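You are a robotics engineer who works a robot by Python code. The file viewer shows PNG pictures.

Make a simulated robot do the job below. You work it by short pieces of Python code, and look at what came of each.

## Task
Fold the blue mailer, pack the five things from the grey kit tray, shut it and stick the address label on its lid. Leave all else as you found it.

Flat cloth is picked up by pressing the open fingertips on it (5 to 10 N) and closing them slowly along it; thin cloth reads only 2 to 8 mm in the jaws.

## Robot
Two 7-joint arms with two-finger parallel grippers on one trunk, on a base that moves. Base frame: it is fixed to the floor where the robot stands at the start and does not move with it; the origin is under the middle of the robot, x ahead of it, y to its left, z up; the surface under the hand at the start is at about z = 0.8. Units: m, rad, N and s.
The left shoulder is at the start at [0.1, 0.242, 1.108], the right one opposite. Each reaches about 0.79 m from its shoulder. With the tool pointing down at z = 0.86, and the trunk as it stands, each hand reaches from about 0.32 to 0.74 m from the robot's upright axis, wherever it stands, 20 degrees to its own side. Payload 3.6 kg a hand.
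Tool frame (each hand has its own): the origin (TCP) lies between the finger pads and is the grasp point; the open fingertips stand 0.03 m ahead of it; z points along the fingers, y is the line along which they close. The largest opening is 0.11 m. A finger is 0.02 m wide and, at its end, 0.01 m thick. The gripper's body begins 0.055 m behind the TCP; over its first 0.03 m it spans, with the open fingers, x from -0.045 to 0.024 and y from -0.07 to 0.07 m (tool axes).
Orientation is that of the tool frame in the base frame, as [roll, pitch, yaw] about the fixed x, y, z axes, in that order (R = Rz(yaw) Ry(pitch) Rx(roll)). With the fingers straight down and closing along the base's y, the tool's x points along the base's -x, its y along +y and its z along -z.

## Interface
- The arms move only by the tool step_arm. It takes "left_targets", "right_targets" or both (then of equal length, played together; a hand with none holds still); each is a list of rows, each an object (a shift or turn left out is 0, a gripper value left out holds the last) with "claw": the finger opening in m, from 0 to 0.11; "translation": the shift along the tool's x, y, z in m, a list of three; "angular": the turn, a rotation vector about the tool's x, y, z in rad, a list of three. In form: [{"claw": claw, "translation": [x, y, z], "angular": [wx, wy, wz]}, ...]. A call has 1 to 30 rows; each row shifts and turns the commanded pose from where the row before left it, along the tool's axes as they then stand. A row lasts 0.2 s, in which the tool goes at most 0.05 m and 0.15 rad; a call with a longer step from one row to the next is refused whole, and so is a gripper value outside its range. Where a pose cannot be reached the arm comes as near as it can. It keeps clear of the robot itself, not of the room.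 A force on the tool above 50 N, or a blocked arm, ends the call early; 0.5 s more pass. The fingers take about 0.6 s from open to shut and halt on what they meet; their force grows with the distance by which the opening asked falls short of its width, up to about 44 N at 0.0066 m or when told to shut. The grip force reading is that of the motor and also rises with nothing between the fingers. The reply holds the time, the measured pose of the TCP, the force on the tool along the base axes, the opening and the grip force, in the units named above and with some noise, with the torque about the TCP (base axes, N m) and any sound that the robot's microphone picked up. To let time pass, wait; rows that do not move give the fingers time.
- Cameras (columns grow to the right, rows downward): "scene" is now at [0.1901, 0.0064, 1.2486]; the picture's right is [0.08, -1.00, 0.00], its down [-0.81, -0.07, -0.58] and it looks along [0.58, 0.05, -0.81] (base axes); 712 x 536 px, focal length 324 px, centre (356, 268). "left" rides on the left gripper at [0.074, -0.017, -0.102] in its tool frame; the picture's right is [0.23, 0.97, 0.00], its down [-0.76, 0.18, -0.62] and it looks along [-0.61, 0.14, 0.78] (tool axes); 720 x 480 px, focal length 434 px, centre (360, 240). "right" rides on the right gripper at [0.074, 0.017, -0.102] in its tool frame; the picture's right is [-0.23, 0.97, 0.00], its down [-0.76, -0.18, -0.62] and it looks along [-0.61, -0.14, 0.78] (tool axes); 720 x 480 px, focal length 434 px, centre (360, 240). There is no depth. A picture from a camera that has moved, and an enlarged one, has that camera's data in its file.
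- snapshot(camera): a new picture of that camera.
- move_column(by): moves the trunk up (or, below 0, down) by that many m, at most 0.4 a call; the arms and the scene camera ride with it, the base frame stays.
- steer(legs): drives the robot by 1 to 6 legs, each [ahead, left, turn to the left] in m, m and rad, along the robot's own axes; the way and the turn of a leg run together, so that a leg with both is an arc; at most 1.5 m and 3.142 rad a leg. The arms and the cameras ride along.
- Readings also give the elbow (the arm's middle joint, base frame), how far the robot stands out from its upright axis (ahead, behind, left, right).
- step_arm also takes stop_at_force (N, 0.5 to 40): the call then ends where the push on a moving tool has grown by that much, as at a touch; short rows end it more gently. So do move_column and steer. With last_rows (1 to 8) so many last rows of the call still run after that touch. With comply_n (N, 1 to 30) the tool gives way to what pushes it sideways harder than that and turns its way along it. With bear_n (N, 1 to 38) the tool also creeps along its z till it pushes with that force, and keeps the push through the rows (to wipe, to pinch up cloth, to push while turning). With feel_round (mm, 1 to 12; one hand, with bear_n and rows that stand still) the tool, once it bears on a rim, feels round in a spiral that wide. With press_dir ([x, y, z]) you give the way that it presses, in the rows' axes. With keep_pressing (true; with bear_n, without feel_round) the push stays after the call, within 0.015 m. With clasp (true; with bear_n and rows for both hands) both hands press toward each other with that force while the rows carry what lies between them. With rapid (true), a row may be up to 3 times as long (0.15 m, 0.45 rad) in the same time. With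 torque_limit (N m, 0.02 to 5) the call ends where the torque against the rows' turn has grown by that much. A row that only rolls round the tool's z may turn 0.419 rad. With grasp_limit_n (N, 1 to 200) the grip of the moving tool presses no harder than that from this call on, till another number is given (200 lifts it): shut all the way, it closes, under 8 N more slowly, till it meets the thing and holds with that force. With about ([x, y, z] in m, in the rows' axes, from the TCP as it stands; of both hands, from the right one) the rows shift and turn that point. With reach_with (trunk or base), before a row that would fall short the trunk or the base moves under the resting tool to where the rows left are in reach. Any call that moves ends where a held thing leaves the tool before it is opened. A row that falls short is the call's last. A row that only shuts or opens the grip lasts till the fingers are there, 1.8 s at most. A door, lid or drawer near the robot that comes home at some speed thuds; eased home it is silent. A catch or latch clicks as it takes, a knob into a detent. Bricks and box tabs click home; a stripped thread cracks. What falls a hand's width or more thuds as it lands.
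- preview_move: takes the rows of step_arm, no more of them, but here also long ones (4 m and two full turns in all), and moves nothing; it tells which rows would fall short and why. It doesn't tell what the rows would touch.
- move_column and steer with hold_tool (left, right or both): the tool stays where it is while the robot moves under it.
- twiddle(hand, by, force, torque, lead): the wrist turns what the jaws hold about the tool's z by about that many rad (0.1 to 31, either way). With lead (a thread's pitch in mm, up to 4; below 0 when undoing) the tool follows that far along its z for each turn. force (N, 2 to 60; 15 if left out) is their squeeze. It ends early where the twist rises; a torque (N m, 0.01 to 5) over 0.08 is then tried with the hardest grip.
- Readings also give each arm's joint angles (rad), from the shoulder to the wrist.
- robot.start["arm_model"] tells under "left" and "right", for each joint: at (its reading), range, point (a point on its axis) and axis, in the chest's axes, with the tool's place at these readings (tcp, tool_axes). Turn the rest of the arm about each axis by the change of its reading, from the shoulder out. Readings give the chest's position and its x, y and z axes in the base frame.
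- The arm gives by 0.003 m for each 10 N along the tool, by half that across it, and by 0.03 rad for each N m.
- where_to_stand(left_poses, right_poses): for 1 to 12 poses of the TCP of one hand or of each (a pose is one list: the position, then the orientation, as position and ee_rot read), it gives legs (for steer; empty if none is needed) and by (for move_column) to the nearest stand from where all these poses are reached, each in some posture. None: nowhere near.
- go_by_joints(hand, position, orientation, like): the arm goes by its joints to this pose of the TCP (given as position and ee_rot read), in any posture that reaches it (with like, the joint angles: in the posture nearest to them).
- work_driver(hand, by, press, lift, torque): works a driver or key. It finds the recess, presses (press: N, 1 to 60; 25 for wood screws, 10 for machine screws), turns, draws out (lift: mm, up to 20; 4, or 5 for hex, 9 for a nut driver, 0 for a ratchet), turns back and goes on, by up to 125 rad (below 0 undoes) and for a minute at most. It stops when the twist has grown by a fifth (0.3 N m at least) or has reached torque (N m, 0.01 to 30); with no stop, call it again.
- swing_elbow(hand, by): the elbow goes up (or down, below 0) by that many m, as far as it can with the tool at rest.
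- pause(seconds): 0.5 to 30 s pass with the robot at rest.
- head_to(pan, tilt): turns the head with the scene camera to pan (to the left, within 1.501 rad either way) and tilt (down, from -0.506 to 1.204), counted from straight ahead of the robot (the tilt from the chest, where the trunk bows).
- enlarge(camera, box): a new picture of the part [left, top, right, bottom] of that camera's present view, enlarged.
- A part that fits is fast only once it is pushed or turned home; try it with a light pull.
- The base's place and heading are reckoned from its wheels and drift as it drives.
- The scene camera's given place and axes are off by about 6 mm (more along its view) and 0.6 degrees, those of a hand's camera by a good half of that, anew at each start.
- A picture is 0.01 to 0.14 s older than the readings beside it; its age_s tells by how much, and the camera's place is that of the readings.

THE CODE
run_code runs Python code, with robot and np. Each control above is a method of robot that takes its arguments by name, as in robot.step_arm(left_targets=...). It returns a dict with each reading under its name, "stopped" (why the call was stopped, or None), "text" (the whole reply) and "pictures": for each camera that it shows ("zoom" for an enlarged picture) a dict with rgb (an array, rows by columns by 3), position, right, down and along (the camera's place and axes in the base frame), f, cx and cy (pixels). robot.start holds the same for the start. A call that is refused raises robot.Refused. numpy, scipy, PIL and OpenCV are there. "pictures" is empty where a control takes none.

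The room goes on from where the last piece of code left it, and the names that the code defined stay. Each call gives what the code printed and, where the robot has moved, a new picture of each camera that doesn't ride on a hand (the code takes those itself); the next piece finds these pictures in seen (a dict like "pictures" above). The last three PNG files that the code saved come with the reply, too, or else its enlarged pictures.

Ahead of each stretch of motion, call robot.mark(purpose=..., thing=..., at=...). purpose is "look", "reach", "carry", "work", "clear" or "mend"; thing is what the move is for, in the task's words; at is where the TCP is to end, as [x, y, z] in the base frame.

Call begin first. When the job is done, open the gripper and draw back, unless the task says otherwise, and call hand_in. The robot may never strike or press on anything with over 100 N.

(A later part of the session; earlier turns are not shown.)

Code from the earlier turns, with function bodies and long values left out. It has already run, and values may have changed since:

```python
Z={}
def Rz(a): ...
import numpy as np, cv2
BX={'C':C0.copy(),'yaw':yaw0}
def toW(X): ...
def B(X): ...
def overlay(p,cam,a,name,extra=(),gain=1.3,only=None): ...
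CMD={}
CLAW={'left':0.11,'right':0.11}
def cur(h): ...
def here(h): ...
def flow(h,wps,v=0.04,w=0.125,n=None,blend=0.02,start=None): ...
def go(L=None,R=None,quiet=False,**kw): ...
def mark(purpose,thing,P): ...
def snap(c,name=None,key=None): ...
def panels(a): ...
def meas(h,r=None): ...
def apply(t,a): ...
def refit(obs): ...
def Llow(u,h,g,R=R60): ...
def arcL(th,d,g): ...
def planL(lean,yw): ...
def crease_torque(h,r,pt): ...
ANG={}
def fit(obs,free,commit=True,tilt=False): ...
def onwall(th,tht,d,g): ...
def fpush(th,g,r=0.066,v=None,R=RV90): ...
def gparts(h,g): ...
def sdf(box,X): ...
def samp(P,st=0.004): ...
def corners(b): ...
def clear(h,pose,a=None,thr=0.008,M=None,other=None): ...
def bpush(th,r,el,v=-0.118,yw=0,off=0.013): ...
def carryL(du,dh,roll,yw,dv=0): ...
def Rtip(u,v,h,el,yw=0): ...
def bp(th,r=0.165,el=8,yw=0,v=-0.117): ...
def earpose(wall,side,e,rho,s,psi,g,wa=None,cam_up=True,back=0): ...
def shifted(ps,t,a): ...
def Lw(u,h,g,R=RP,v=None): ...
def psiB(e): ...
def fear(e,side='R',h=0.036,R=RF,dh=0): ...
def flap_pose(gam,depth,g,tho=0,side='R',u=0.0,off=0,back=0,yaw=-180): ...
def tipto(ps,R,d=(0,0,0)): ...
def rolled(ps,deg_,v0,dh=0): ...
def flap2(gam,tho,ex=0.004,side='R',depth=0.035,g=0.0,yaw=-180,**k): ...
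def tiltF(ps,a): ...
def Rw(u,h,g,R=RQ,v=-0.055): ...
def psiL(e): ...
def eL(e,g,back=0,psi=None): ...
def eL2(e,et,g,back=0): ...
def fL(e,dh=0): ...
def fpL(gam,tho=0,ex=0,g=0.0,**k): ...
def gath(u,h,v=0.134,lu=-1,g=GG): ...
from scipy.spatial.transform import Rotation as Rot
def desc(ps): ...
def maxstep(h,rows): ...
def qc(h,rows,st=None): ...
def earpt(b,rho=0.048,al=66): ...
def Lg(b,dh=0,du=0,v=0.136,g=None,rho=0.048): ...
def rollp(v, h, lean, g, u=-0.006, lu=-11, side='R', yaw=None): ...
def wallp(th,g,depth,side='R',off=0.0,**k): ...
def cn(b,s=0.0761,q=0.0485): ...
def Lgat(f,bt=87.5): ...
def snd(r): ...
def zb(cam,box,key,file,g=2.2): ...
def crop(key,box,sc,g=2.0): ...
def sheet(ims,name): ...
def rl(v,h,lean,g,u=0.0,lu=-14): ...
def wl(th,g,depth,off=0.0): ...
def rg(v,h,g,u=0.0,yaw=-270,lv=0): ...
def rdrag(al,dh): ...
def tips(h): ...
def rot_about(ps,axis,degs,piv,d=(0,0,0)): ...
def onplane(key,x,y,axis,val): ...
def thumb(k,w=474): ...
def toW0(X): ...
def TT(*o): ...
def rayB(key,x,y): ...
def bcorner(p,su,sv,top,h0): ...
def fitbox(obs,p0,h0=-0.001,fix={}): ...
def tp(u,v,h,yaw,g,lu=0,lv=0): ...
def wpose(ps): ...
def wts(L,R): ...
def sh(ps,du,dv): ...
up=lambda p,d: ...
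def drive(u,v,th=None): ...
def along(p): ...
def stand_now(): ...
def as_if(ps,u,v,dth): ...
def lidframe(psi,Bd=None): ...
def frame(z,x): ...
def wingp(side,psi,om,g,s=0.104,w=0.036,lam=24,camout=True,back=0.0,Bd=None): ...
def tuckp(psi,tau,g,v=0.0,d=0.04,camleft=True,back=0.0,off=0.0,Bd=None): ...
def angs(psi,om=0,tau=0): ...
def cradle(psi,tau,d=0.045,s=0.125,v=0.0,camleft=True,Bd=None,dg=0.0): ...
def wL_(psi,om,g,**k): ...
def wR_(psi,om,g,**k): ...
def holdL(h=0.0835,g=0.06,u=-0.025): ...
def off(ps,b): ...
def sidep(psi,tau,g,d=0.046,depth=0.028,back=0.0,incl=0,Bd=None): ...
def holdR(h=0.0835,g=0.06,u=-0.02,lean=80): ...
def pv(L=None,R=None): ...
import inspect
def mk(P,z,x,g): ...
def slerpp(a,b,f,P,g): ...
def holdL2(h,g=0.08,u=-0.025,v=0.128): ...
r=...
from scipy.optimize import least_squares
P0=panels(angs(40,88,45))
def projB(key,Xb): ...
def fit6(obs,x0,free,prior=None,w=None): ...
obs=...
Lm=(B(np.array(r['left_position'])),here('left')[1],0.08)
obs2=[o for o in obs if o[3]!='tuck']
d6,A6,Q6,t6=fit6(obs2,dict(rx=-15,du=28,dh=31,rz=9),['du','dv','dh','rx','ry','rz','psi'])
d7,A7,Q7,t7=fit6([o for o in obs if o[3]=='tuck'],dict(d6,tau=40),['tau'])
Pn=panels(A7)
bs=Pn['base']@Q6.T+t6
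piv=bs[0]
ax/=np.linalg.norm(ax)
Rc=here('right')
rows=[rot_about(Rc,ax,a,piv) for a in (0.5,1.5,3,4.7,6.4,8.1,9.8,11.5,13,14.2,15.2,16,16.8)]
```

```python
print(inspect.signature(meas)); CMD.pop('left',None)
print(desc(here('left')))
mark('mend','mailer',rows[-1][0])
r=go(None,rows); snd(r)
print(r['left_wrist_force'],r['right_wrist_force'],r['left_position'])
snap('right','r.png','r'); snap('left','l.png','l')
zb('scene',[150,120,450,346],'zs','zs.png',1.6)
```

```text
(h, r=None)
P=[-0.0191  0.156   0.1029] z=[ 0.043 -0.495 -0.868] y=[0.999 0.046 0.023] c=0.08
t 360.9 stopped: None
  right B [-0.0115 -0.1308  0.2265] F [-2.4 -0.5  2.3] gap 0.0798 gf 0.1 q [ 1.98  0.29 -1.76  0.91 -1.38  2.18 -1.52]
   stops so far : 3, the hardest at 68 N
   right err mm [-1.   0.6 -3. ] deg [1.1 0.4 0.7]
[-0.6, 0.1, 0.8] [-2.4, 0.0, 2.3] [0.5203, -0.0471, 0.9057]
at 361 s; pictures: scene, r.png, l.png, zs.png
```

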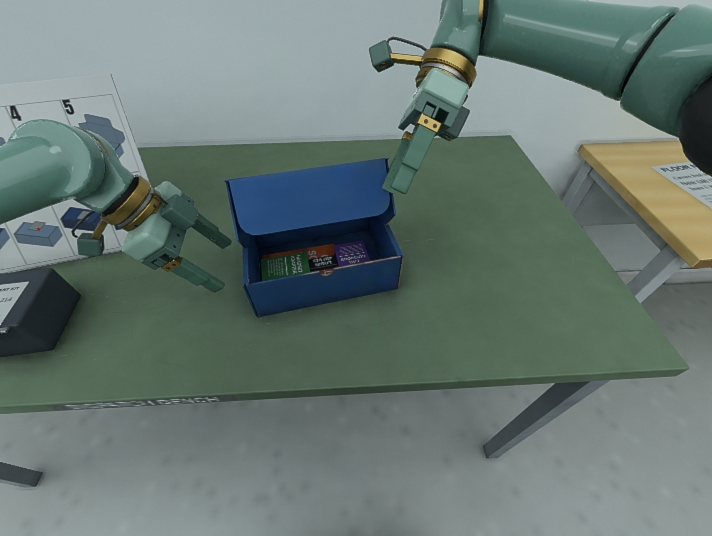

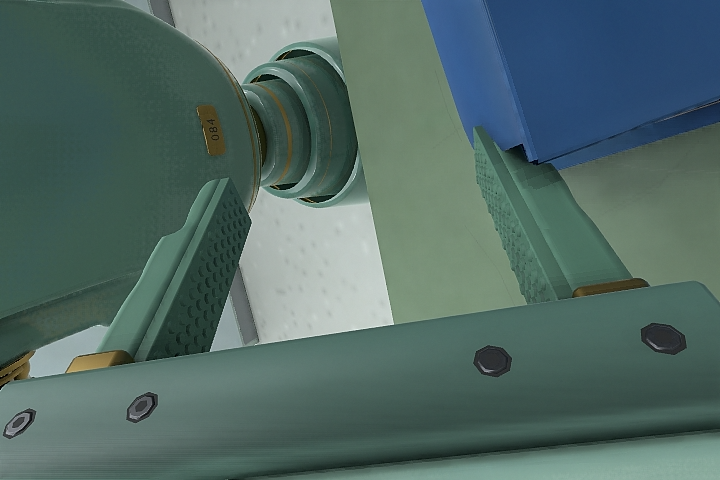

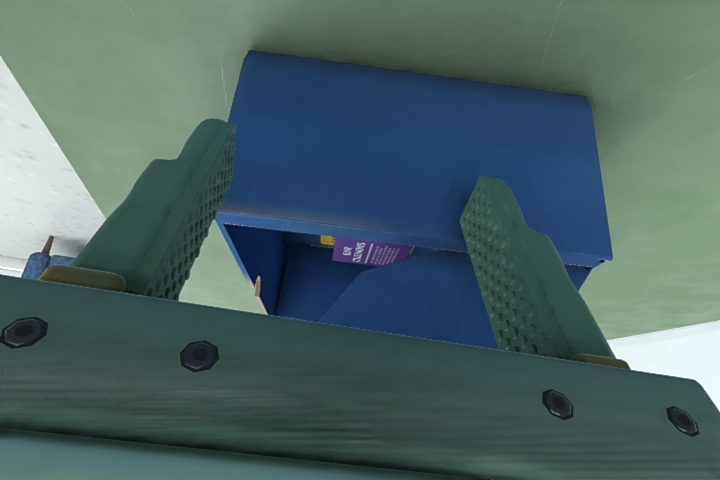

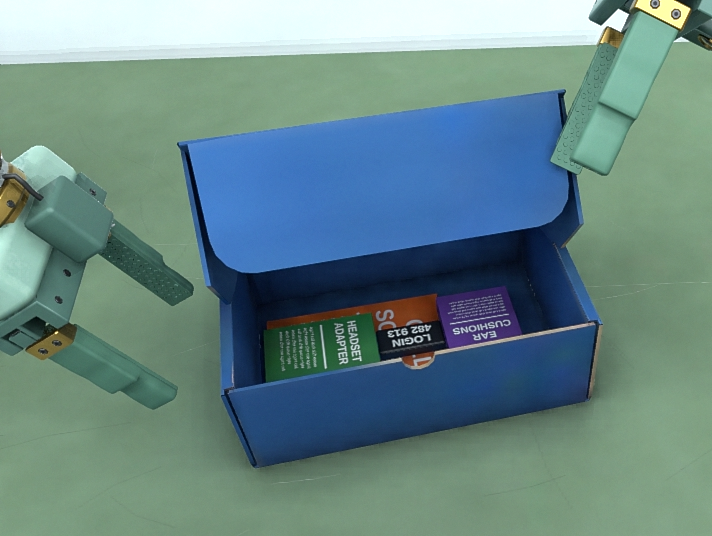

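```python
obs=[('zs',256,465,'F',0),('zs',228,391,'F',1),('zs',595,323,'F',2),('zs',585,401,'F',3),('zs',179,144,'lid',1),('zs',564,91,'lid',2),
     ('l',248,50,'oL',3),('l',588,96,'oL',0),('l',611,259,'oL',1),('r',537,162,'lid',2)]
d6,A6,Q6,t6=fit6(obs,dict(du=28,rz=6),['du','dv','dh','rx','ry','rz','psi'])
d6,A6,Q6,t6=fit6(obs,dict(du=28,rz=6),['du','dv','rz','psi','B'])
obs_t=[('zs',214,252,'tuck',1),('zs',245,272,'tuck',2),('zs',541,226,'tuck',3),('zs',567,197,'tuck',4)]
d7,A7,Q7,t7=fit6(obs_t,dict(d6,tau=110),['tau'])
def draw6(key,A,Q,t,file,only):
    from PIL import Image,ImageDraw
    im=Image.fromarray(np.clip(np.array(Z[key]['rgb'])*1.3,0,255).astype(np.uint8)); dr=ImageDraw.Draw(im); Pn=panels(A)
    for k in only:
        q=projB(key,Pn[k]@Q.T+t); dr.line([tuple(x) for x in np.vstack([q,q[:1]])],fill=(255,255,0))
    im.save(file)
draw6('zs',A7,Q7,t7,'o1.png',['F','lid','tuck','wL','wR','oL','oR'])
draw6('r',A7,Q7,t7,'o2.png',['lid','tuck','wR'])
draw6('l',A7,Q7,t7,'o3.png',['F','lid','tuck','wL','oL'])
print(tips('right'))
```

```text
{'du': 31.9, 'dv': -12.7, 'dh': 0.2, 'rx': -0.4, 'ry': 0.4, 'rz': 8.4, 'psi': 34.7}
[[-0.2, 1.8], [-2.3, 0.7], [-0.7, 0.3], [-0.4, 0.2], [-3.2, 0.9], [0.2, 0.6], [4.0, 6.2], [-1.6, 5.4], [-0.4, -0.0], [4.5, 0.2]]
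{'du': 32.5, 'dv': -11.2, 'rz': 9.2, 'psi': 32.2, 'B': 96.8}
[[-0.5, 2.6], [-2.0, 1.7], [-1.3, -0.0], [-1.6, -0.7], [-4.3, 0.8], [1.3, -0.2], [2.9, 5.9], [-0.8, 4.3], [-0.5, 0.2], [1.3, 1.6]]
{'tau': 126.9}
[[0.3, 2.7], [-4.3, -0.9], [3.0, -4.3], [-3.6, 1.9]]
[array([-0.0585, -0.1155,  0.2305]), array([ 0.0081, -0.12  ,  0.1839])]
at 361 s; pictures: o1.png, o2.png, o3.png
```

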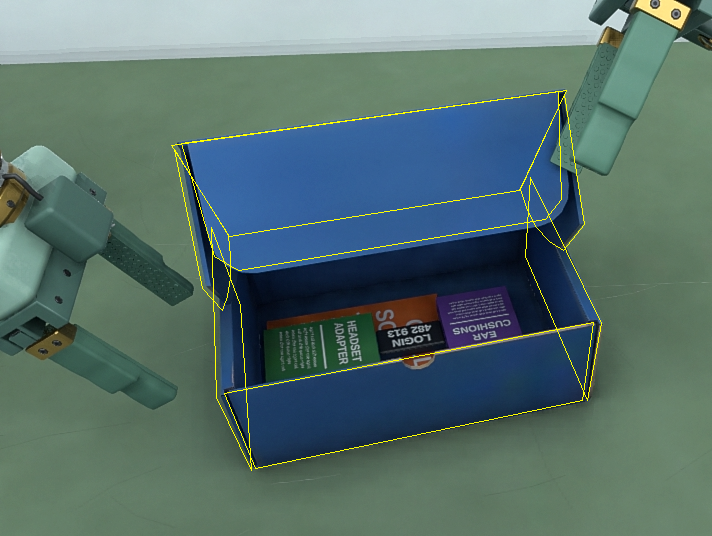

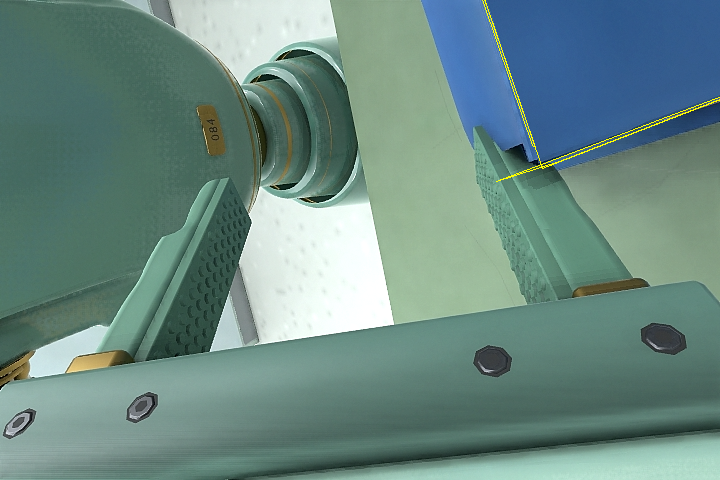

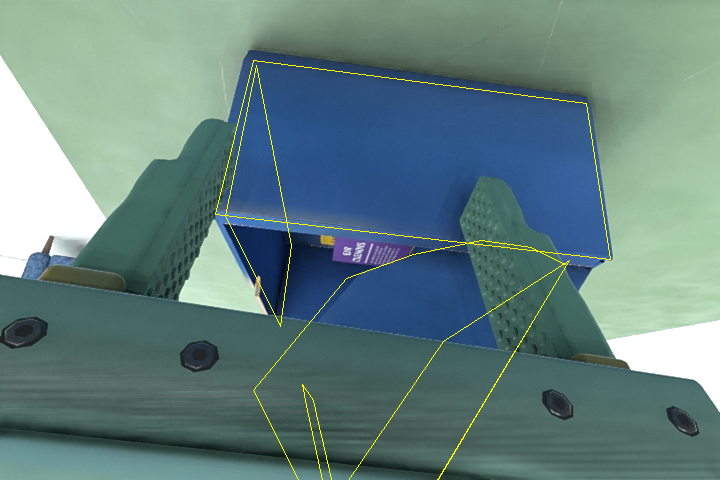

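```python
zb('right',[430,70,640,210],'zr','zr.png',1.8)
zb('scene',[340,145,440,220],'zs2','zs2.png',1.5)
zb('scene',[205,170,305,245],'zs3','zs3.png',1.5)
# tuck angle from the tip edge as seen by the right camera
for tau in (90,100,105,110,115,120,127):
    A=dict(A6,tuck=tau); T=panels(A)['tuck']@Q6.T+t6
    q=projB('r',T); a,b=q[2],q[3]
    print(tau,np.round([a[0]+(b[0]-a[0])*(y-a[1])/(b[1]-a[1]) for y in (0,100)]),np.round(projB('zs',T)[1:5]).tolist())
```

```text
90 [347. 383.] [[202.0, 258.0], [227.0, 275.0], [568.0, 218.0], [582.0, 197.0]]
100 [382. 417.] [[207.0, 263.0], [231.0, 279.0], [562.0, 223.0], [577.0, 202.0]]
105 [400. 435.] [[209.0, 263.0], [233.0, 280.0], [559.0, 225.0], [574.0, 203.0]]
110 [418. 453.] [[211.0, 263.0], [235.0, 279.0], [556.0, 225.0], [571.0, 204.0]]
115 [436. 471.] [[212.0, 262.0], [236.0, 278.0], [553.0, 224.0], [568.0, 204.0]]
120 [456. 490.] [[213.0, 260.0], [237.0, 275.0], [550.0, 223.0], [565.0, 203.0]]
127 [483. 518.] [[214.0, 256.0], [238.0, 270.0], [546.0, 219.0], [561.0, 200.0]]
at 361 s; pictures: zr.png, zs2.png, zs3.png
```

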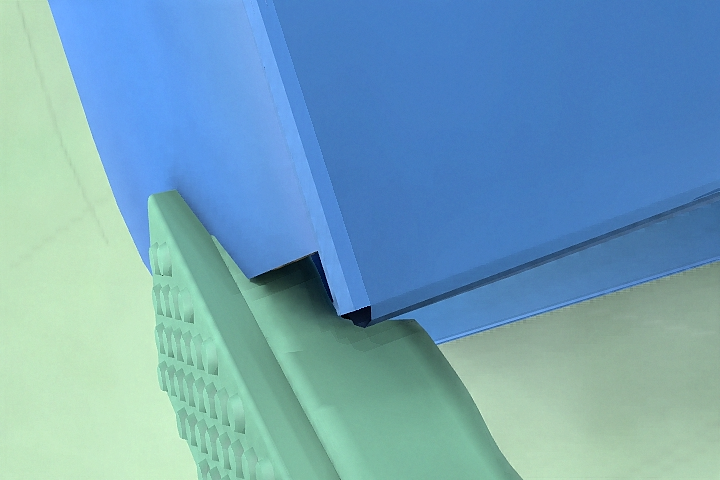

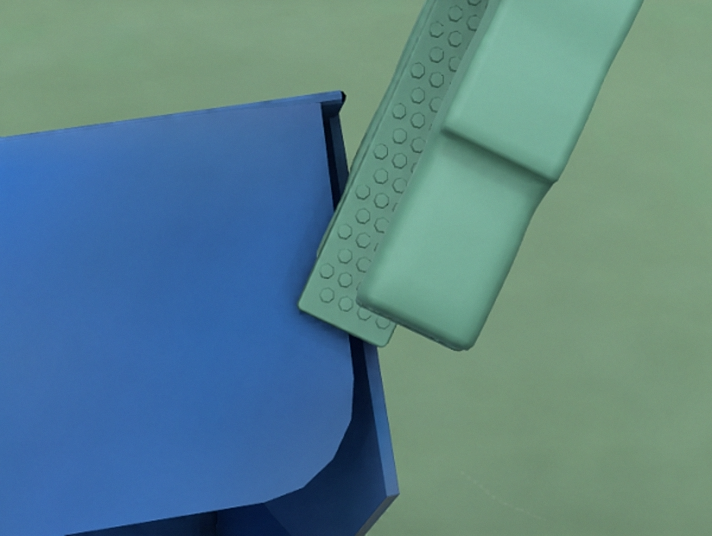

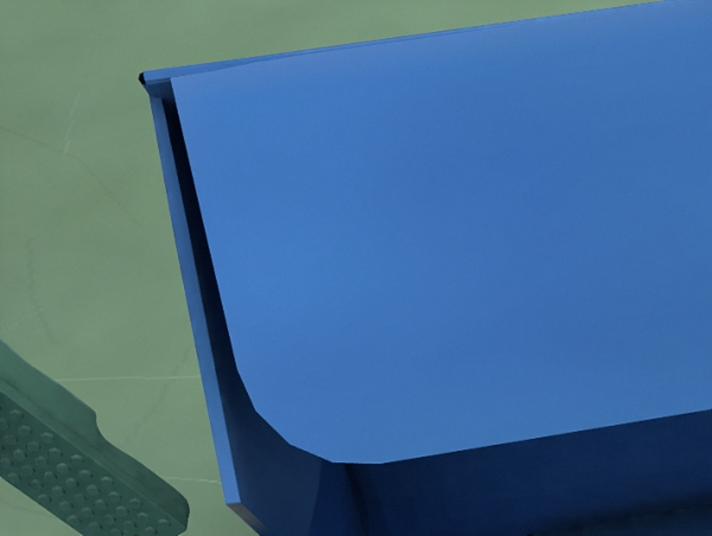

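```python
obs=[('zs',256,465,'F',0),('zs',228,391,'F',1),('zs',595,323,'F',2),('zs',585,401,'F',3),('zs',564,91,'lid',2),
     ('l',216,214,'oL',2),('l',611,259,'oL',1),('r',537,162,'lid',2),('zs',603,323,'oR',2),('zs',221,392,'oL',2)]
d6,A6,Q6,t6=fit6(obs,dict(du=28,rz=6,tau=111),['du','dv','rz','psi','B'])
d5,A5,Q5,t5=fit6(obs,dict(du=28,rz=6,tau=111),['du','dv','rz','psi'])
draw6('l',A6,Q6,t6,'o3.png',['F','lid','wL','oL','iL','B'])
zb('left',[440,160,660,307],'zl','zl.png',1.8)
draw6('zl',A6,Q6,t6,'o2.png',['lid','wL','oL','iL','B'])
```

```text
{'du': 33.3, 'dv': -12.3, 'rz': 8.9, 'psi': 32.3, 'B': 97.2}
[[0.2, 1.3], [-1.2, 0.5], [-0.6, -0.2], [-0.9, -0.9], [2.6, -0.0], [1.2, 0.6], [-0.1, 1.0], [1.2, 2.9], [-0.5, 0.1], [-1.9, 2.2]]
{'du': 33.2, 'dv': -12.6, 'rz': 8.8, 'psi': 34.6}
[[0.3, 1.2], [-1.2, 0.4], [-0.4, 0.1], [-0.7, -0.5], [1.4, 0.9], [1.3, 0.6], [-0.3, 1.2], [6.3, 1.4], [-0.3, 0.4], [-1.8, 2.1]]
at 361 s; pictures: o3.png, zl.png, o2.png
```

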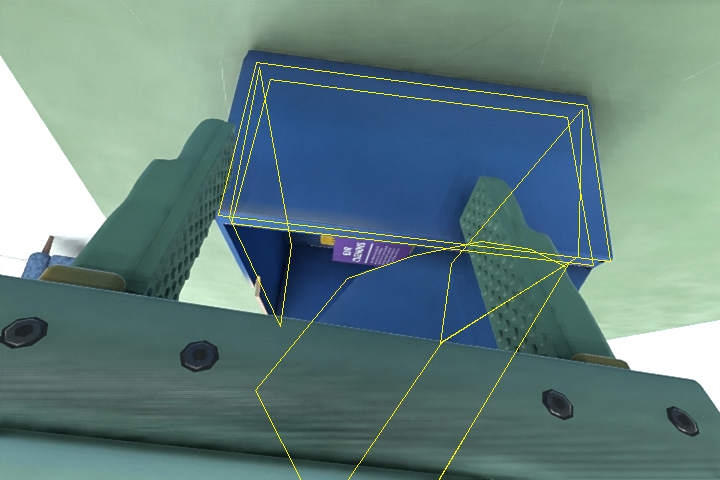

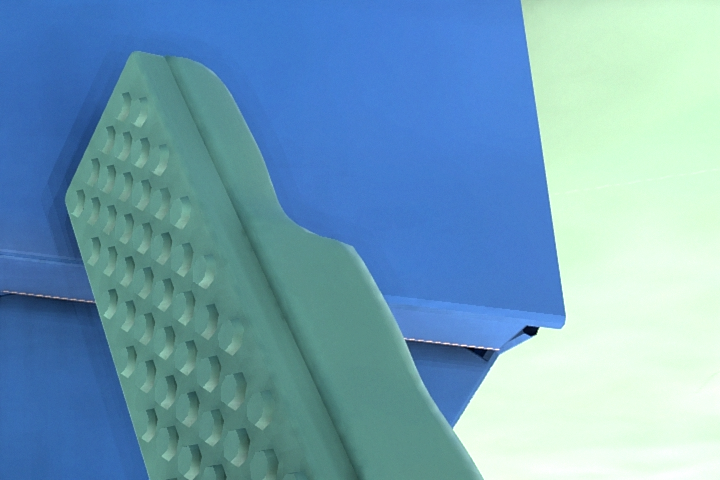

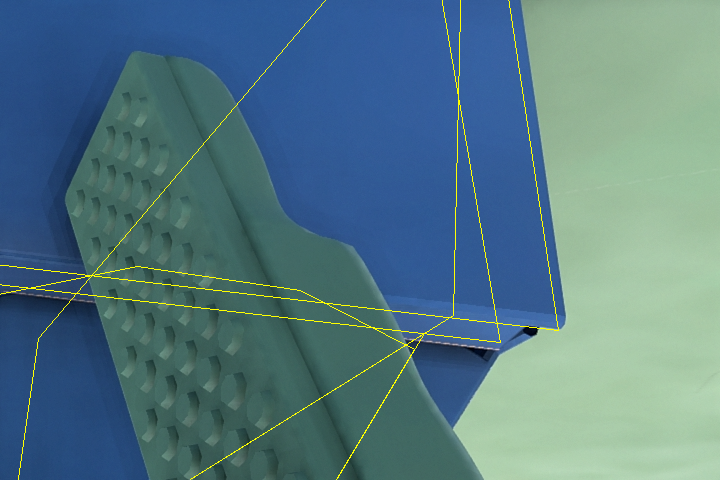

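```python
def rebase(du,dv,rz):
    BX['C']=np.array(toW(np.array([du,dv,0.0])/1000)); BX['yaw']=BX['yaw']+np.radians(rz)
rebase(33.2,-12.6,8.8)
ANG.update(lid=34.0,wL=88,wR=88,tuck=111)
print(BX,stand_now()); print(tips('left'),tips('right'))
a=here('left')
w1=slerpp(a,holdL2(0.095,u=-0.02,v=0.147),0.5,holdL2(0.092,u=-0.023,v=0.150)[0],0.08)
w2=holdL2(0.091,u=-0.02,v=0.131)
rows=flow('left',[w1,w2,holdL2(0.084,u=-0.02)],v=0.012,w=0.06,blend=0.008)
print(len(rows),pv(rows,None)[1])
for i,p in enumerate(rows):
    cl=clear('left',p,ANG,thr=0.003)
    if cl: print(i,cl)
```

```text
{'C': array([ 0.5376, -0.2222,  0.8026]), 'yaw': np.float64(-0.04892719659263761)} (array([-0.5937,  0.0815]), np.float64(-0.19007280340736238))
[array([-0.0676,  0.1634,  0.0756]), array([0.0118, 0.154 , 0.0773])] [array([-0.1064, -0.0877,  0.2305]), array([-0.0413, -0.1023,  0.1839])]
5 preview: 5 rows: every row is in reach
4 ['tip+/oL 2', 'tip-/oL 2']
at 361 s; pictures: scene
```

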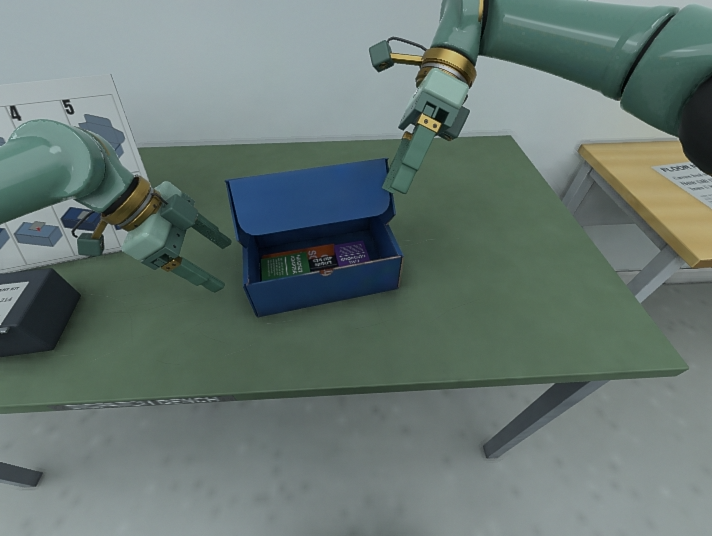

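```python
Rc=here('right'); print(desc(Rc),np.round(Rc[1][:,0],2))
for v in (0.0,-0.015,-0.03,-0.045):
    cr=[cradle(34,60,v=v,dg=0.008),cradle(40,85,v=v),cradle(46,112,v=v),cradle(58,112,v=v),cradle(68,111,v=v),tp(-0.075,v,0.075,0,0.06)]
    cr[-1]=(cr[-1][0]+np.array([0,0,0]),frame(np.array([0.2,0,-1.0]),np.array([0,1.0,0])),0.06)
    pre=up(cr[0],0.03); rel=(Rc[0]-0.03*Rc[1][:,1]+np.array([0,0,0.03]),Rc[1],0.08)
    print(v,pv(None,[rel,pre]+cr)[1][:330])
print([np.round(c[1][:,2],2) for c in cr])
```

```text
P=[-0.0614 -0.1108  0.2295] z=[-0.413  0.526 -0.744] y=[ 0.8   -0.18  -0.572] c=0.08135453732664641 [0.43 0.83 0.35]
0.0 preview: 8 rows: right hand would fall short: row 2, 3, 4 (row 2: joint 6 at its end (1 is at the shoulder); short by 0.051 m and 0.227 rad; another posture of the arm reaches the last pose; with reach_with the robot looks for a place from which the rows are in reach)
-0.015 preview: 8 rows: right hand would fall short: row 2, 3 (row 2: joint 6 at its end (1 is at the shoulder); short by 0.044 m and 0.227 rad; another posture of the arm reaches the last pose; with reach_with the robot looks for a place from which the rows are in reach)
-0.03 preview: 8 rows: right hand would fall short: row 2, 3 (row 2: the arm is stretched; short by 0.039 m and 0.209 rad; another posture of the arm reaches the last pose; with reach_with the robot looks for a place from which the rows are in reach)
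-0.045 preview: 8 rows: right hand would fall short: row 2, 3 (row 2: the arm is stretched; short by 0.034 m and 0.209 rad; another posture of the arm reaches the last pose; with reach_with the robot looks for a place from which the rows are in reach)
[array([-0.36,  0.  , -0.93]), array([ 0.,  0., -1.]), array([ 0.41,  0.  , -0.91]), array([ 0.59,  0.  , -0.81]), array([ 0.71,  0.  , -0.7 ]), array([ 0.2 ,  0.  , -0.98])]
at 361 s; pictures: scene
```

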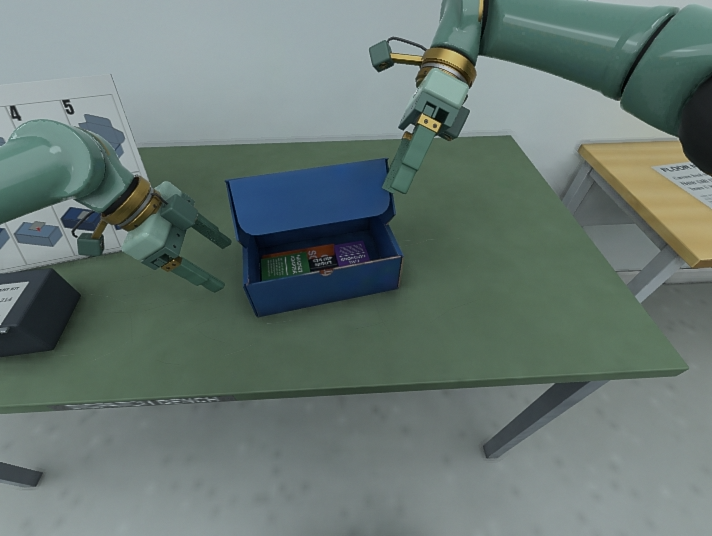

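```python
def pushA(psi,tau,lam,g,d=0.045,v=0.0,lift=0.0):
    H,es,n=lidframe(psi); t=np.radians(tau); et=es*np.cos(t)+n*np.sin(t); nt=-es*np.sin(t)+n*np.cos(t)
    A=H+es*0.158+et*d-nt*(0.0015+lift); l=np.radians(lam)
    z=np.array([np.sin(l),0,-np.cos(l)]); y=np.array([np.cos(l),0,np.sin(l)])
    return (A+y*g/2+np.array([0,v,0])-0.03*z,frame(z,np.array([0,1.0,0])),g)
def farTip(P,Rm,g): return (np.array(P)-0.03*Rm[:,2]-g/2*Rm[:,1],Rm,g)
for v in (0.0,-0.02,-0.04):
    pre=pushA(34,55,12,0.06,v=v,lift=0.022)
    q1=farTip((-0.052,-0.104,0.200),slerpp(Rc,pre,0.15,Rc[0],0)[1],0.08)
    q2=farTip((-0.058,-0.106,0.236),slerpp(Rc,pre,0.55,Rc[0],0)[1],0.08)
    cr=[pushA(34,60,12,0.06,v=v),pushA(34,86,12,0.056,v=v),cradle(34,113,v=v),cradle(50,113,v=v),cradle(68,112,v=v),(tp(-0.075,v,0.075,0,0.06)[0],frame(np.array([0.2,0,-1.0]),np.array([0,1.0,0])),0.06)]
    print(v,pv(None,[q1,q2,pre]+cr)[1][:330])
print(desc(cradle(34,113)),desc(pre))
```

```text
0.0 preview: 9 rows: every row is in reach
-0.02 preview: 9 rows: every row is in reach
-0.04 preview: 9 rows: every row is in reach
P=[-0.0173  0.      0.21  ] z=[ 0.223  0.    -0.975] y=[ 0.975 -0.     0.223] c=0.046638878354575905 P=[-0.0291 -0.04    0.2723] z=[ 0.208  0.    -0.978] y=[ 0.978 -0.     0.208] c=0.06
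at 361 s; pictures: scene
```

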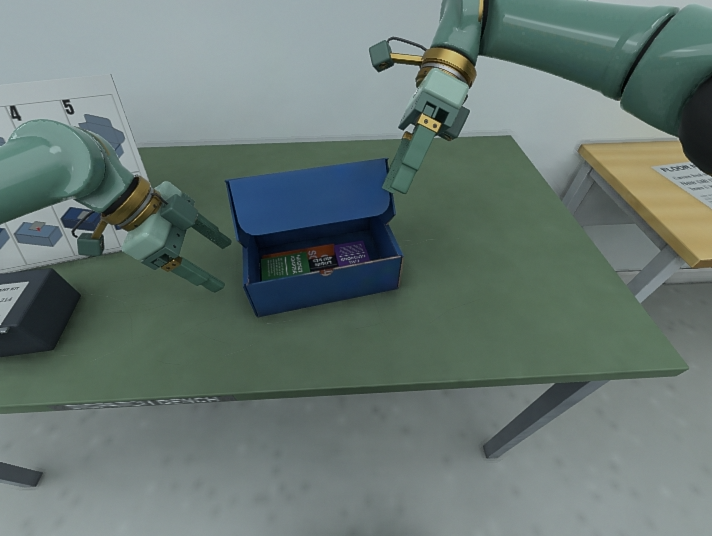

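```python
a=here('left')
rows=flow('left',[w1,w2,holdL2(0.084,u=-0.02)],v=0.012,w=0.06,blend=0.008)
rows+= [holdL2(h,u=-0.02) for h in (0.080,0.077,0.0745,0.072)]
mark('mend','left wall of the mailer',rows[-1][0])
r=go(rows,None,stop_at_force=16); snd(r)
print(r['left_wrist_force'],r['left_torque'],r['right_wrist_force'],tips('left'))
snap('left','l.png','l')
overlay(Z['l'],'left',ANG,'lo.png',only=['oL','iL','wL','F','lid'])
```

```text
t 364.0 stopped: stopped in row 9 (left hand): the force on the tool changed by as much as was asked; the commanded pose now lies on the row's line, as far along as the tool got
  left B [-0.0182  0.1401  0.1092] F [1.  1.6 2.2] gap 0.0798 gf 0.1 q [ 1.64  0.86 -1.45  1.72  2.13 -1.38 -0.19]
   stops so far : 3, the hardest at 68 N
   stopped in row 9 (left hand) : the force on the tool changed by as much as was asked; the commanded pose now lies on the row's line, as far along as the tool got
   left err mm [ 1.8 -1.9 10.7] deg [-0.2 -0.   0. ]
[1.1, 1.5, 2.2] [0.0, -0.01, 0.02] [-0.7, -0.2, 0.5] [array([-0.0582,  0.126 ,  0.0827]), array([0.0218, 0.126 , 0.0828])]
at 364 s; pictures: scene, l.png, lo.png
```

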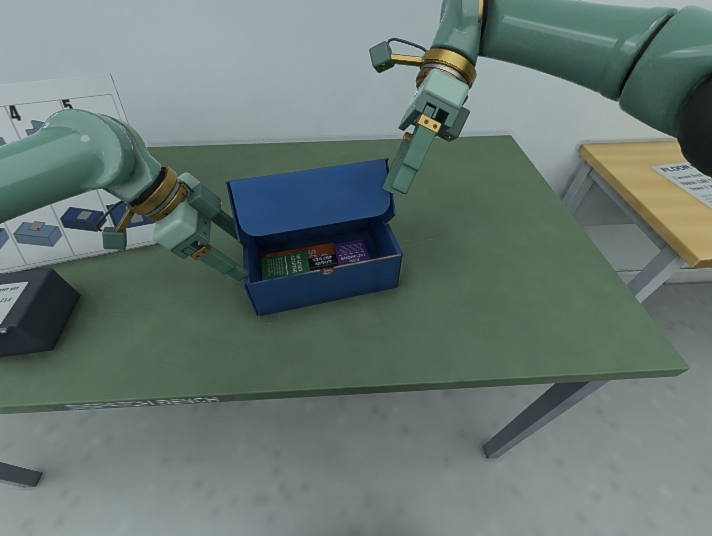

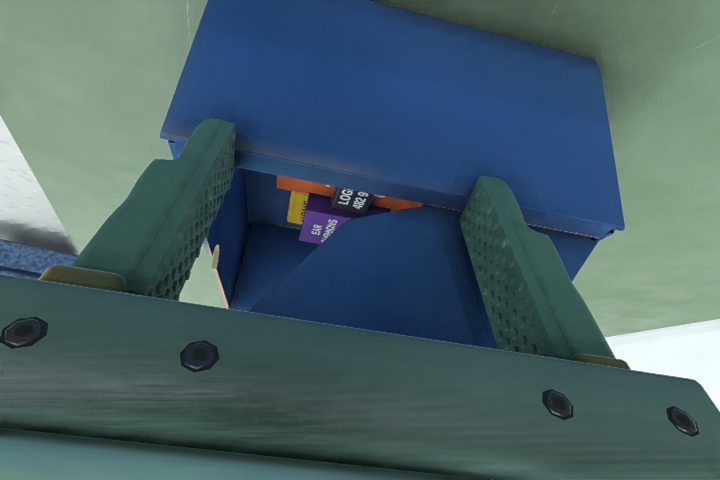

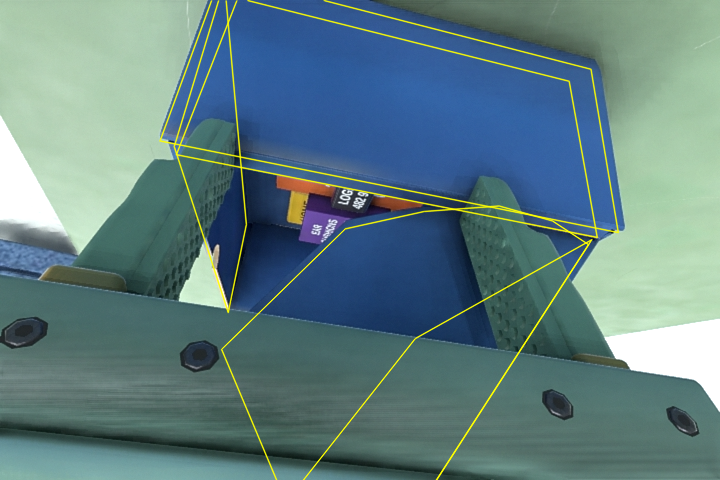

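```python
a=here('left')
r=go([up(a,-0.0025),up(a,-0.005)],None); snd(r)
print(r['left_wrist_force'],r['left_torque'],r['right_wrist_force'])
Rc=here('right')
pre=pushA(34,55,12,0.06,v=0.0,lift=0.022)
q1=farTip((-0.054,-0.104,0.198),slerpp(Rc,pre,0.15,Rc[0],0)[1],0.08)
q2=farTip((-0.060,-0.106,0.238),slerpp(Rc,pre,0.5,Rc[0],0)[1],0.08)
rows=flow('right',[q1,q2],v=0.015,w=0.1)
ok,t=pv(None,rows); print(len(rows),t)
if ok and 8<r['left_wrist_force'][2]<25:
    mark('mend','tuck flap of the mailer',q2[0])
    r=go(None,rows); snd(r)
    print(r['left_wrist_force'],r['right_wrist_force'])
    snap('right','r.png','r'); zb('scene',[150,120,450,346],'zs','zs.png',1.6)
```

```text
t 364.9 stopped: None
  left B [-0.019   0.1405  0.1084] F [ 1.9  1.8 11.6] gap 0.0798 gf 0.1 q [ 1.64  0.86 -1.45  1.72  2.13 -1.37 -0.2 ]
   stops so far : 3, the hardest at 68 N
   left err mm [-0.7  0.3  4.2] deg [-0.4  0.   0. ]
[2.0, 1.7, 11.6] [-0.08, 0.15, 0.04] [0.3, -0.7, 0.3]
6 preview: 6 rows: every row is in reach
t 366.5 stopped: None
  right B [-0.0961 -0.1096  0.2684] F [ 0.1 -0.3 -1.2] gap 0.0801 gf 0.2 q [ 2.18  0.43 -1.72  1.38 -1.54  1.93 -1.27]
   stops so far : 3, the hardest at 68 N
   right err mm [-1.6 -1.9 -5.7] deg [1.1 0.8 0.7]
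[-0.3, 1.5, -0.1] [0.1, -0.3, -1.2]
at 367 s; pictures: scene, r.png, zs.png
```

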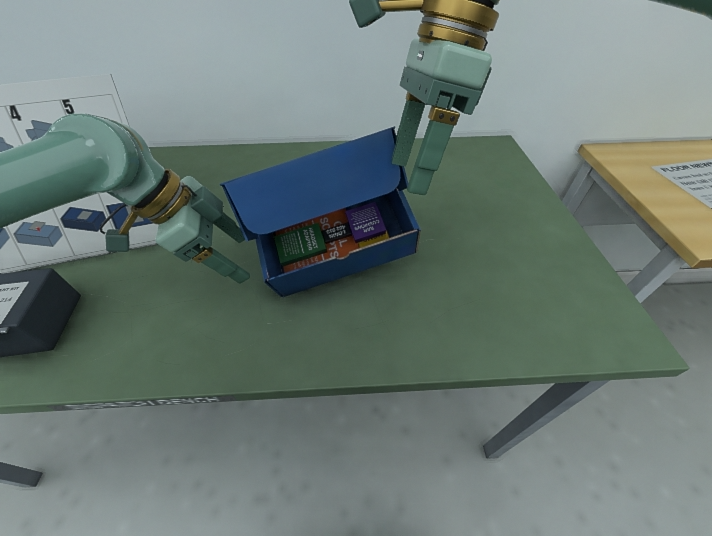

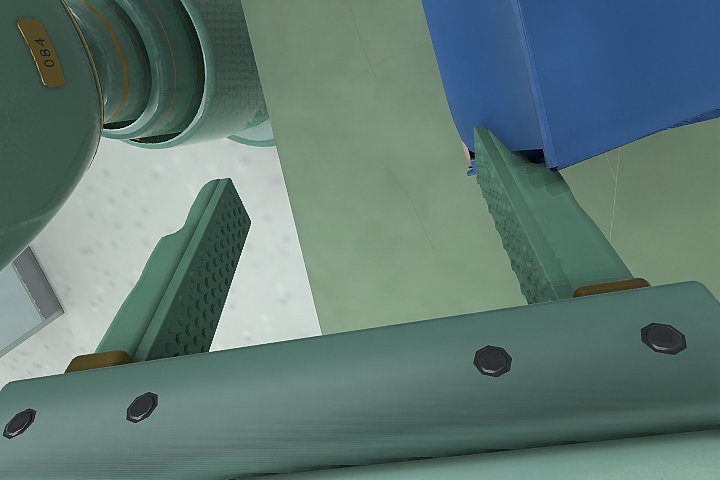

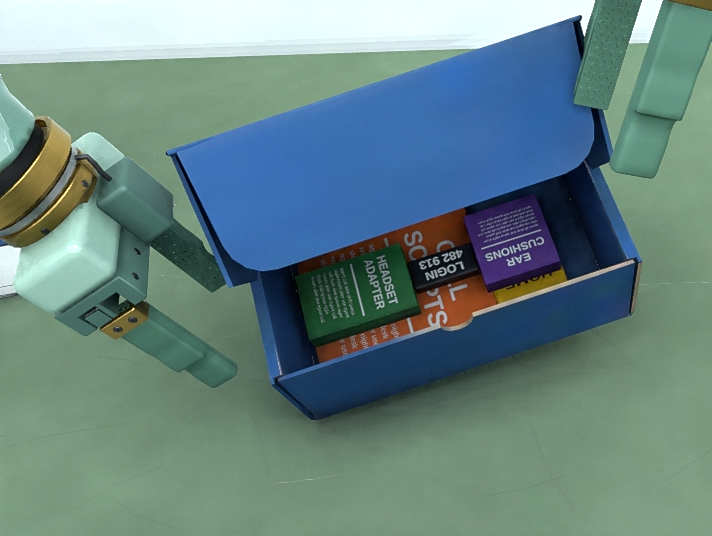

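```python
snap('left','l.png','l')
zb('right',[430,70,640,210],'zr','zr.png',1.8)
zb('scene',[360,115,450,183],'zs2','zs2.png',1.5)
```

```text
at 367 s; pictures: l.png, zr.png, zs2.png
```

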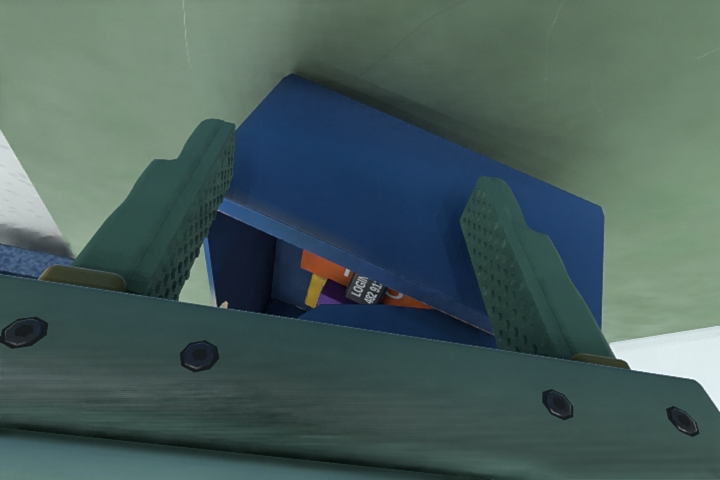

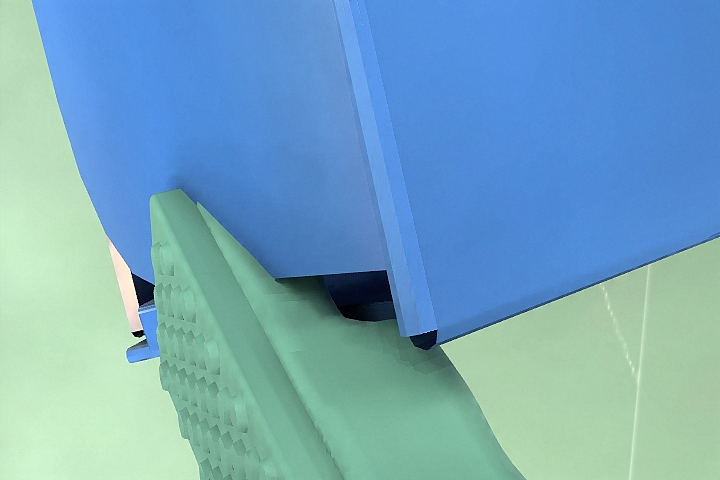

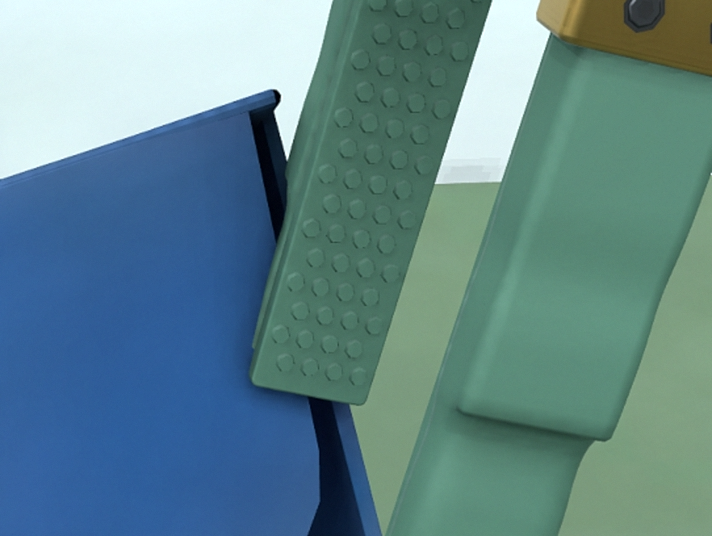

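```python
obs=[('zs',316,419,'F',0),('zs',278,378,'F',1),('zs',634,260,'F',2),('zs',630,316,'F',3),('zs',168,153,'lid',1),('zs',580,17,'lid',2),
     ('l',292,75,'oL',3),('l',602,208,'oL',0),('zr',424,336,'lid',2),('zr',130,352,'oR',2),('zs',273,384,'oL',2),('zs',641,260,'oR',2),
     ('zs',226,258,'tuck',1),('zs',254,270,'tuck',2),('zs',572,170,'tuck',3),('zs',593,137,'tuck',4),('zr',387,272,'tuck',5)]
d6,A6,Q6,t6=fit6(obs,dict(rx=-8,ry=-15,rz=8,dh=30,tau=111,psi=34),['du','dv','dh','rx','ry','rz','psi','tau'])
Pn=panels(A6); print(np.round(Pn['base']@Q6.T+t6,4).tolist())
Pm,Rm=meas('right'); print(np.round(Pm,4))
Pb=B(np.array(r['right_position'])); Rb=Rz(-BX['yaw'])@Rot.from_euler('xyz',r['right_ee_rot']).as_matrix()
for k in ('tuck','wR','lid'):
    print(k,np.round(((Pn[k]@Q6.T+t6)-Pb)@Rb*1000,1).tolist())
draw6('zr',A6,Q6,t6,'o2.png',['lid','tuck','wR','oR'])
draw6('zs',A6,Q6,t6,'o1.png',['F','lid','tuck','wL','wR','oL','oR'])
```

```text
{'du': 25.5, 'dv': -36.9, 'dh': 50.1, 'rx': -12.4, 'ry': -16.8, 'rz': 3.4, 'psi': 32.4, 'tau': 116.8}
[[-0.4, 0.1], [-3.8, 0.9], [-0.0, 0.8], [-0.8, 0.5], [-4.8, 1.2], [0.4, 0.1], [1.0, 5.0], [-2.2, 5.6], [0.5, -1.1], [1.0, 2.3], [-5.0, 0.7], [1.0, 1.2], [1.8, 0.8], [1.3, -0.3], [2.7, -3.1], [-0.8, 2.2], [2.1, -1.7]]
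[[0.1041, 0.088, 0.0484], [0.1029, -0.1525, 0.0991], [-0.0531, -0.1617, 0.0518], [-0.0518, 0.0788, 0.0012]]
[-0.0961 -0.1096  0.2684]
tuck [[209.6, 31.9, 90.4], [178.1, 31.5, 148.0], [163.4, 32.3, 152.6], [-5.2, 47.9, 64.1], [-9.7, 48.9, 49.3], [20.0, 49.5, -9.3]]
wR [[-7.6, 187.4, 56.7], [-15.2, 177.1, 68.1], [-22.9, 157.5, 77.9], [-28.7, 126.4, 81.9], [-32.3, 95.4, 82.1], [-24.0, 46.0, 57.5], [14.8, 54.3, -9.4]]
lid [[190.4, 171.6, 162.3], [214.0, 31.5, 92.7], [15.6, 49.9, -11.6], [-8.0, 190.0, 58.0]]
at 367 s; pictures: o2.png, o1.png
```

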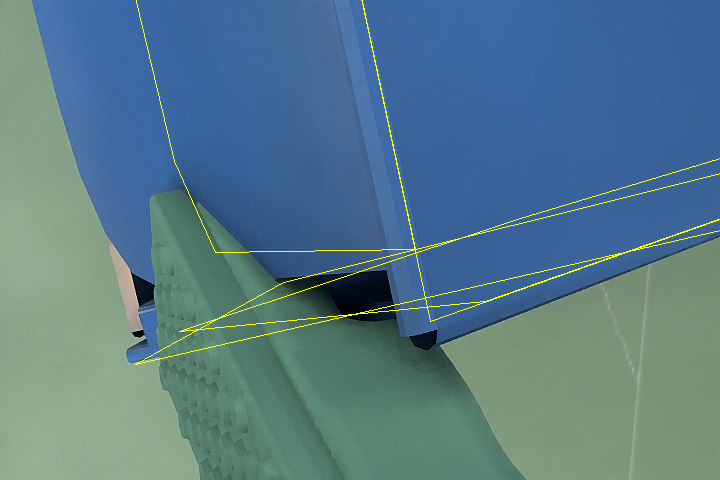

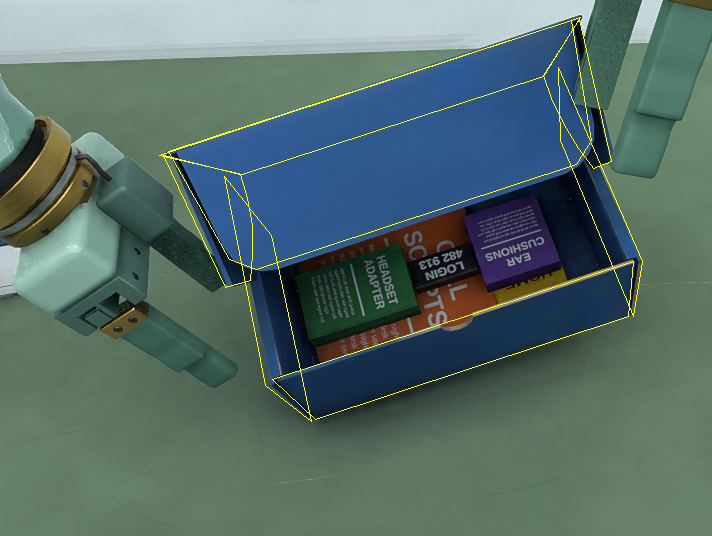

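```python
out=[]
for i in range(3):
    rr=robot.pause(seconds=0.5); out.append(rr['right_wrist_force']+rr['right_torque']+rr['left_wrist_force']+rr['left_torque'])
out=np.array(out); print(np.round(out,2))
r=rr
Rw=Rot.from_euler('xyz',r['right_ee_rot']).as_matrix()
F=Rw.T@out[:,:3].mean(0); T=Rw.T@out[:,3:6].mean(0)
pt=np.array([0.006,0.046,0.024])
print('tool F',np.round(F,2),'T about trap',np.round(T-np.cross(pt,F),3))
print(r['right_position'],r['right_finger_gap'],r['right_grasp_force'])
```

```text
[[-0.5  -0.1  -2.    0.04  0.3   0.02  0.6  -0.5   0.5   0.01 -0.06  0.03]
 [-0.1  -0.2  -0.6   0.02  0.3   0.03  0.2   0.1  -0.2   0.04  0.    0.  ]
 [-0.1   0.4  -0.2   0.02  0.28  0.02  0.4   0.4  -0.5   0.   -0.05 -0.01]]
tool F [-0.25 -0.04  0.93] T about trap [ 0.245 -0.02   0.046]
[0.4371, -0.327, 1.0713] 0.0801 0.1
at 368 s; pictures: scene
```

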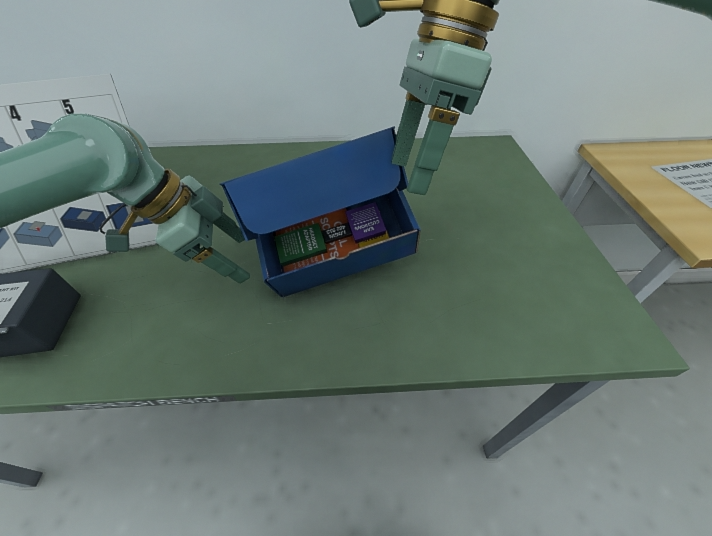

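```python
OLD=dict(C=np.array([0.5076,-0.2032,0.8026]),yaw=-0.2025)
# present box pose in world, then change to the frame where the box shall stand
Qw=Rz(BX['yaw'])@Q6; tw=np.array(toW(t6))
BX['C']=OLD['C'].copy(); BX['yaw']=OLD['yaw']
Q0=Rz(-BX['yaw'])@Qw; t0=B(tw)
print(np.round(Rot.from_matrix(Q0).as_euler('xyz',degrees=True),1),np.round(t0,4))
def measB(h): return (B(np.array(r[h+'_position'])),Rz(-BX['yaw'])@Rot.from_euler('xyz',r[h+'_ee_rot']).as_matrix(),CLAW[h])
Rm_=measB('right'); Rc=here('right')
PSI0,TAU0=32.4,111.5
rel=(Q0.T@(Rm_[0]-t0),Q0.T@Rm_[1],Rc[2])      # right hand in the box's own frame
print(desc(rel))
def tuckframe(psi,tau):
    H,es,n=lidframe(psi); t=np.radians(tau); et=es*np.cos(t)+n*np.sin(t); nt=-es*np.sin(t)+n*np.cos(t)
    ev=np.cross(et,nt)
    return H+es*0.158,np.column_stack([et,nt,ev])
C0,T0=tuckframe(PSI0,TAU0); print(np.round(T0,2))
relT=(T0.T@(rel[0]-C0),T0.T@rel[1])
def stuck(psi,tau,phi=0.0,pull=0.0,rl=None):
    rl=relT if rl is None else rl
    C,T=tuckframe(psi,tau); p=(C+T@rl[0],T@rl[1],0.08)
    p=rot_about(p,T[:,1],-phi,C+np.array([0,-0.1145,0]))
    return (p[0]+np.array([0,-pull,0]),p[1],p[2])
for a in [(32.4,111.5,0),(50,113,0),(65,113,0),(65,113,15),(65,113,32)]:
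    p=stuck(*a); print(a,desc(p),np.round(p[0]+0.03*p[1][:,2]+0.044*p[1][:,1]+0.01*p[1][:,0],4))
def holdF(h,v=0.055,u=-0.083,lean=22,g=0.06):
    l=np.radians(lean); z=np.array([np.sin(l),0,-np.cos(l)]); Rm=frame(z,np.array([-1.0,0,0]))
    return (np.array([u,v,h])-0.03*z,Rm,g)
Lc=here('left'); print(desc(Lc),desc(holdF(0.082)))
print(pv([up(Lc,0.03),holdF(0.11,u=-0.11),holdF(0.078)],None)[1])
print(pv(None,[stuck(32.4,111.5),stuck(50,113),stuck(65,113),stuck(65,113,15),stuck(65,113,35)])[1])
for a in [(32.4,111.5,0),(42,113,0),(50,113,0),(58,113,0),(65,113,0),(65,113,20),(65,113,35)]:
    print(a,clear('left',holdF(0.082),angs(a[0],88,a[1]),thr=0.015,other=stuck(*a)),[x for x in clear('right',stuck(*a),angs(a[0],88,a[1]),thr=0.012) if not any(k in x for k in ('tuck','wR','lid'))])
```

```text
[-12.4 -16.8  12.2] [ 0.064  -0.0451  0.0501]
P=[-0.0561 -0.1168  0.2256] z=[-0.415  0.464 -0.783] y=[ 0.86  -0.082 -0.504] c=0.08
[[-0.59  0.81 -0.  ]
 [ 0.   -0.   -1.  ]
 [-0.81 -0.59  0.  ]]
(32.4, 111.5, 0) P=[-0.0561 -0.1168  0.2256] z=[-0.415  0.464 -0.783] y=[ 0.86  -0.082 -0.504] c=0.08 [-0.0278 -0.0977  0.1835]
(50, 113, 0) P=[-0.0931 -0.1168  0.176 ] z=[-0.136  0.464 -0.875] y=[ 0.977 -0.082 -0.195] c=0.08 [-0.0526 -0.0977  0.1456]
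(65, 113, 0) P=[-0.1117 -0.1168  0.1278] z=[ 0.095  0.464 -0.881] y=[ 0.995 -0.082  0.064] c=0.08 [-0.0646 -0.0977  0.1089]
(65, 113, 15) P=[-0.1116 -0.1225  0.1292] z=[ 0.092  0.221 -0.971] y=[ 0.995 -0.054  0.082] c=0.08 [-0.0647 -0.1085  0.1059]
(65, 113, 32) P=[-0.1115 -0.1282  0.1324] z=[ 0.091 -0.071 -0.993] y=[ 0.996 -0.017  0.093] c=0.08 [-0.0647 -0.1211  0.106 ]
P=[-0.0063  0.1231  0.1042] z=[ 0.073 -0.467 -0.881] y=[0.988 0.154 0.   ] c=0.08 P=[-0.0942  0.055   0.1098] z=[ 0.375  0.    -0.927] y=[0. 1. 0.] c=0.06
preview: 3 rows: every row is in reach
preview: 5 rows: every row is in reach
(32.4, 111.5, 0) ['tip+/F 2', 'tip-/F 2'] []
(42, 113, 0) ['tip+/F 2', 'tip-/F 2'] []
(50, 113, 0) ['tip+/F 2', 'tip-/F 2'] []
(58, 113, 0) ['tip+/F 2', 'tip-/F 2', 'tip+/tuck 9', 'tip-/tuck 9'] []
(65, 113, 0) ['tip+/F 2', 'tip-/F 2', 'tip+/tuck 9', 'tip-/tuck 9'] []
(65, 113, 20) ['tip+/F 2', 'tip-/F 2', 'tip+/tuck 9', 'tip-/tuck 9', 'body/O:cam 14'] []
(65, 113, 35) ['tip+/F 2', 'tip-/F 2', 'tip+/tuck 9', 'tip-/tuck 9', 'body/O:cam -6', 'wrist/O:cam 15'] []
at 368 s; pictures: scene
```

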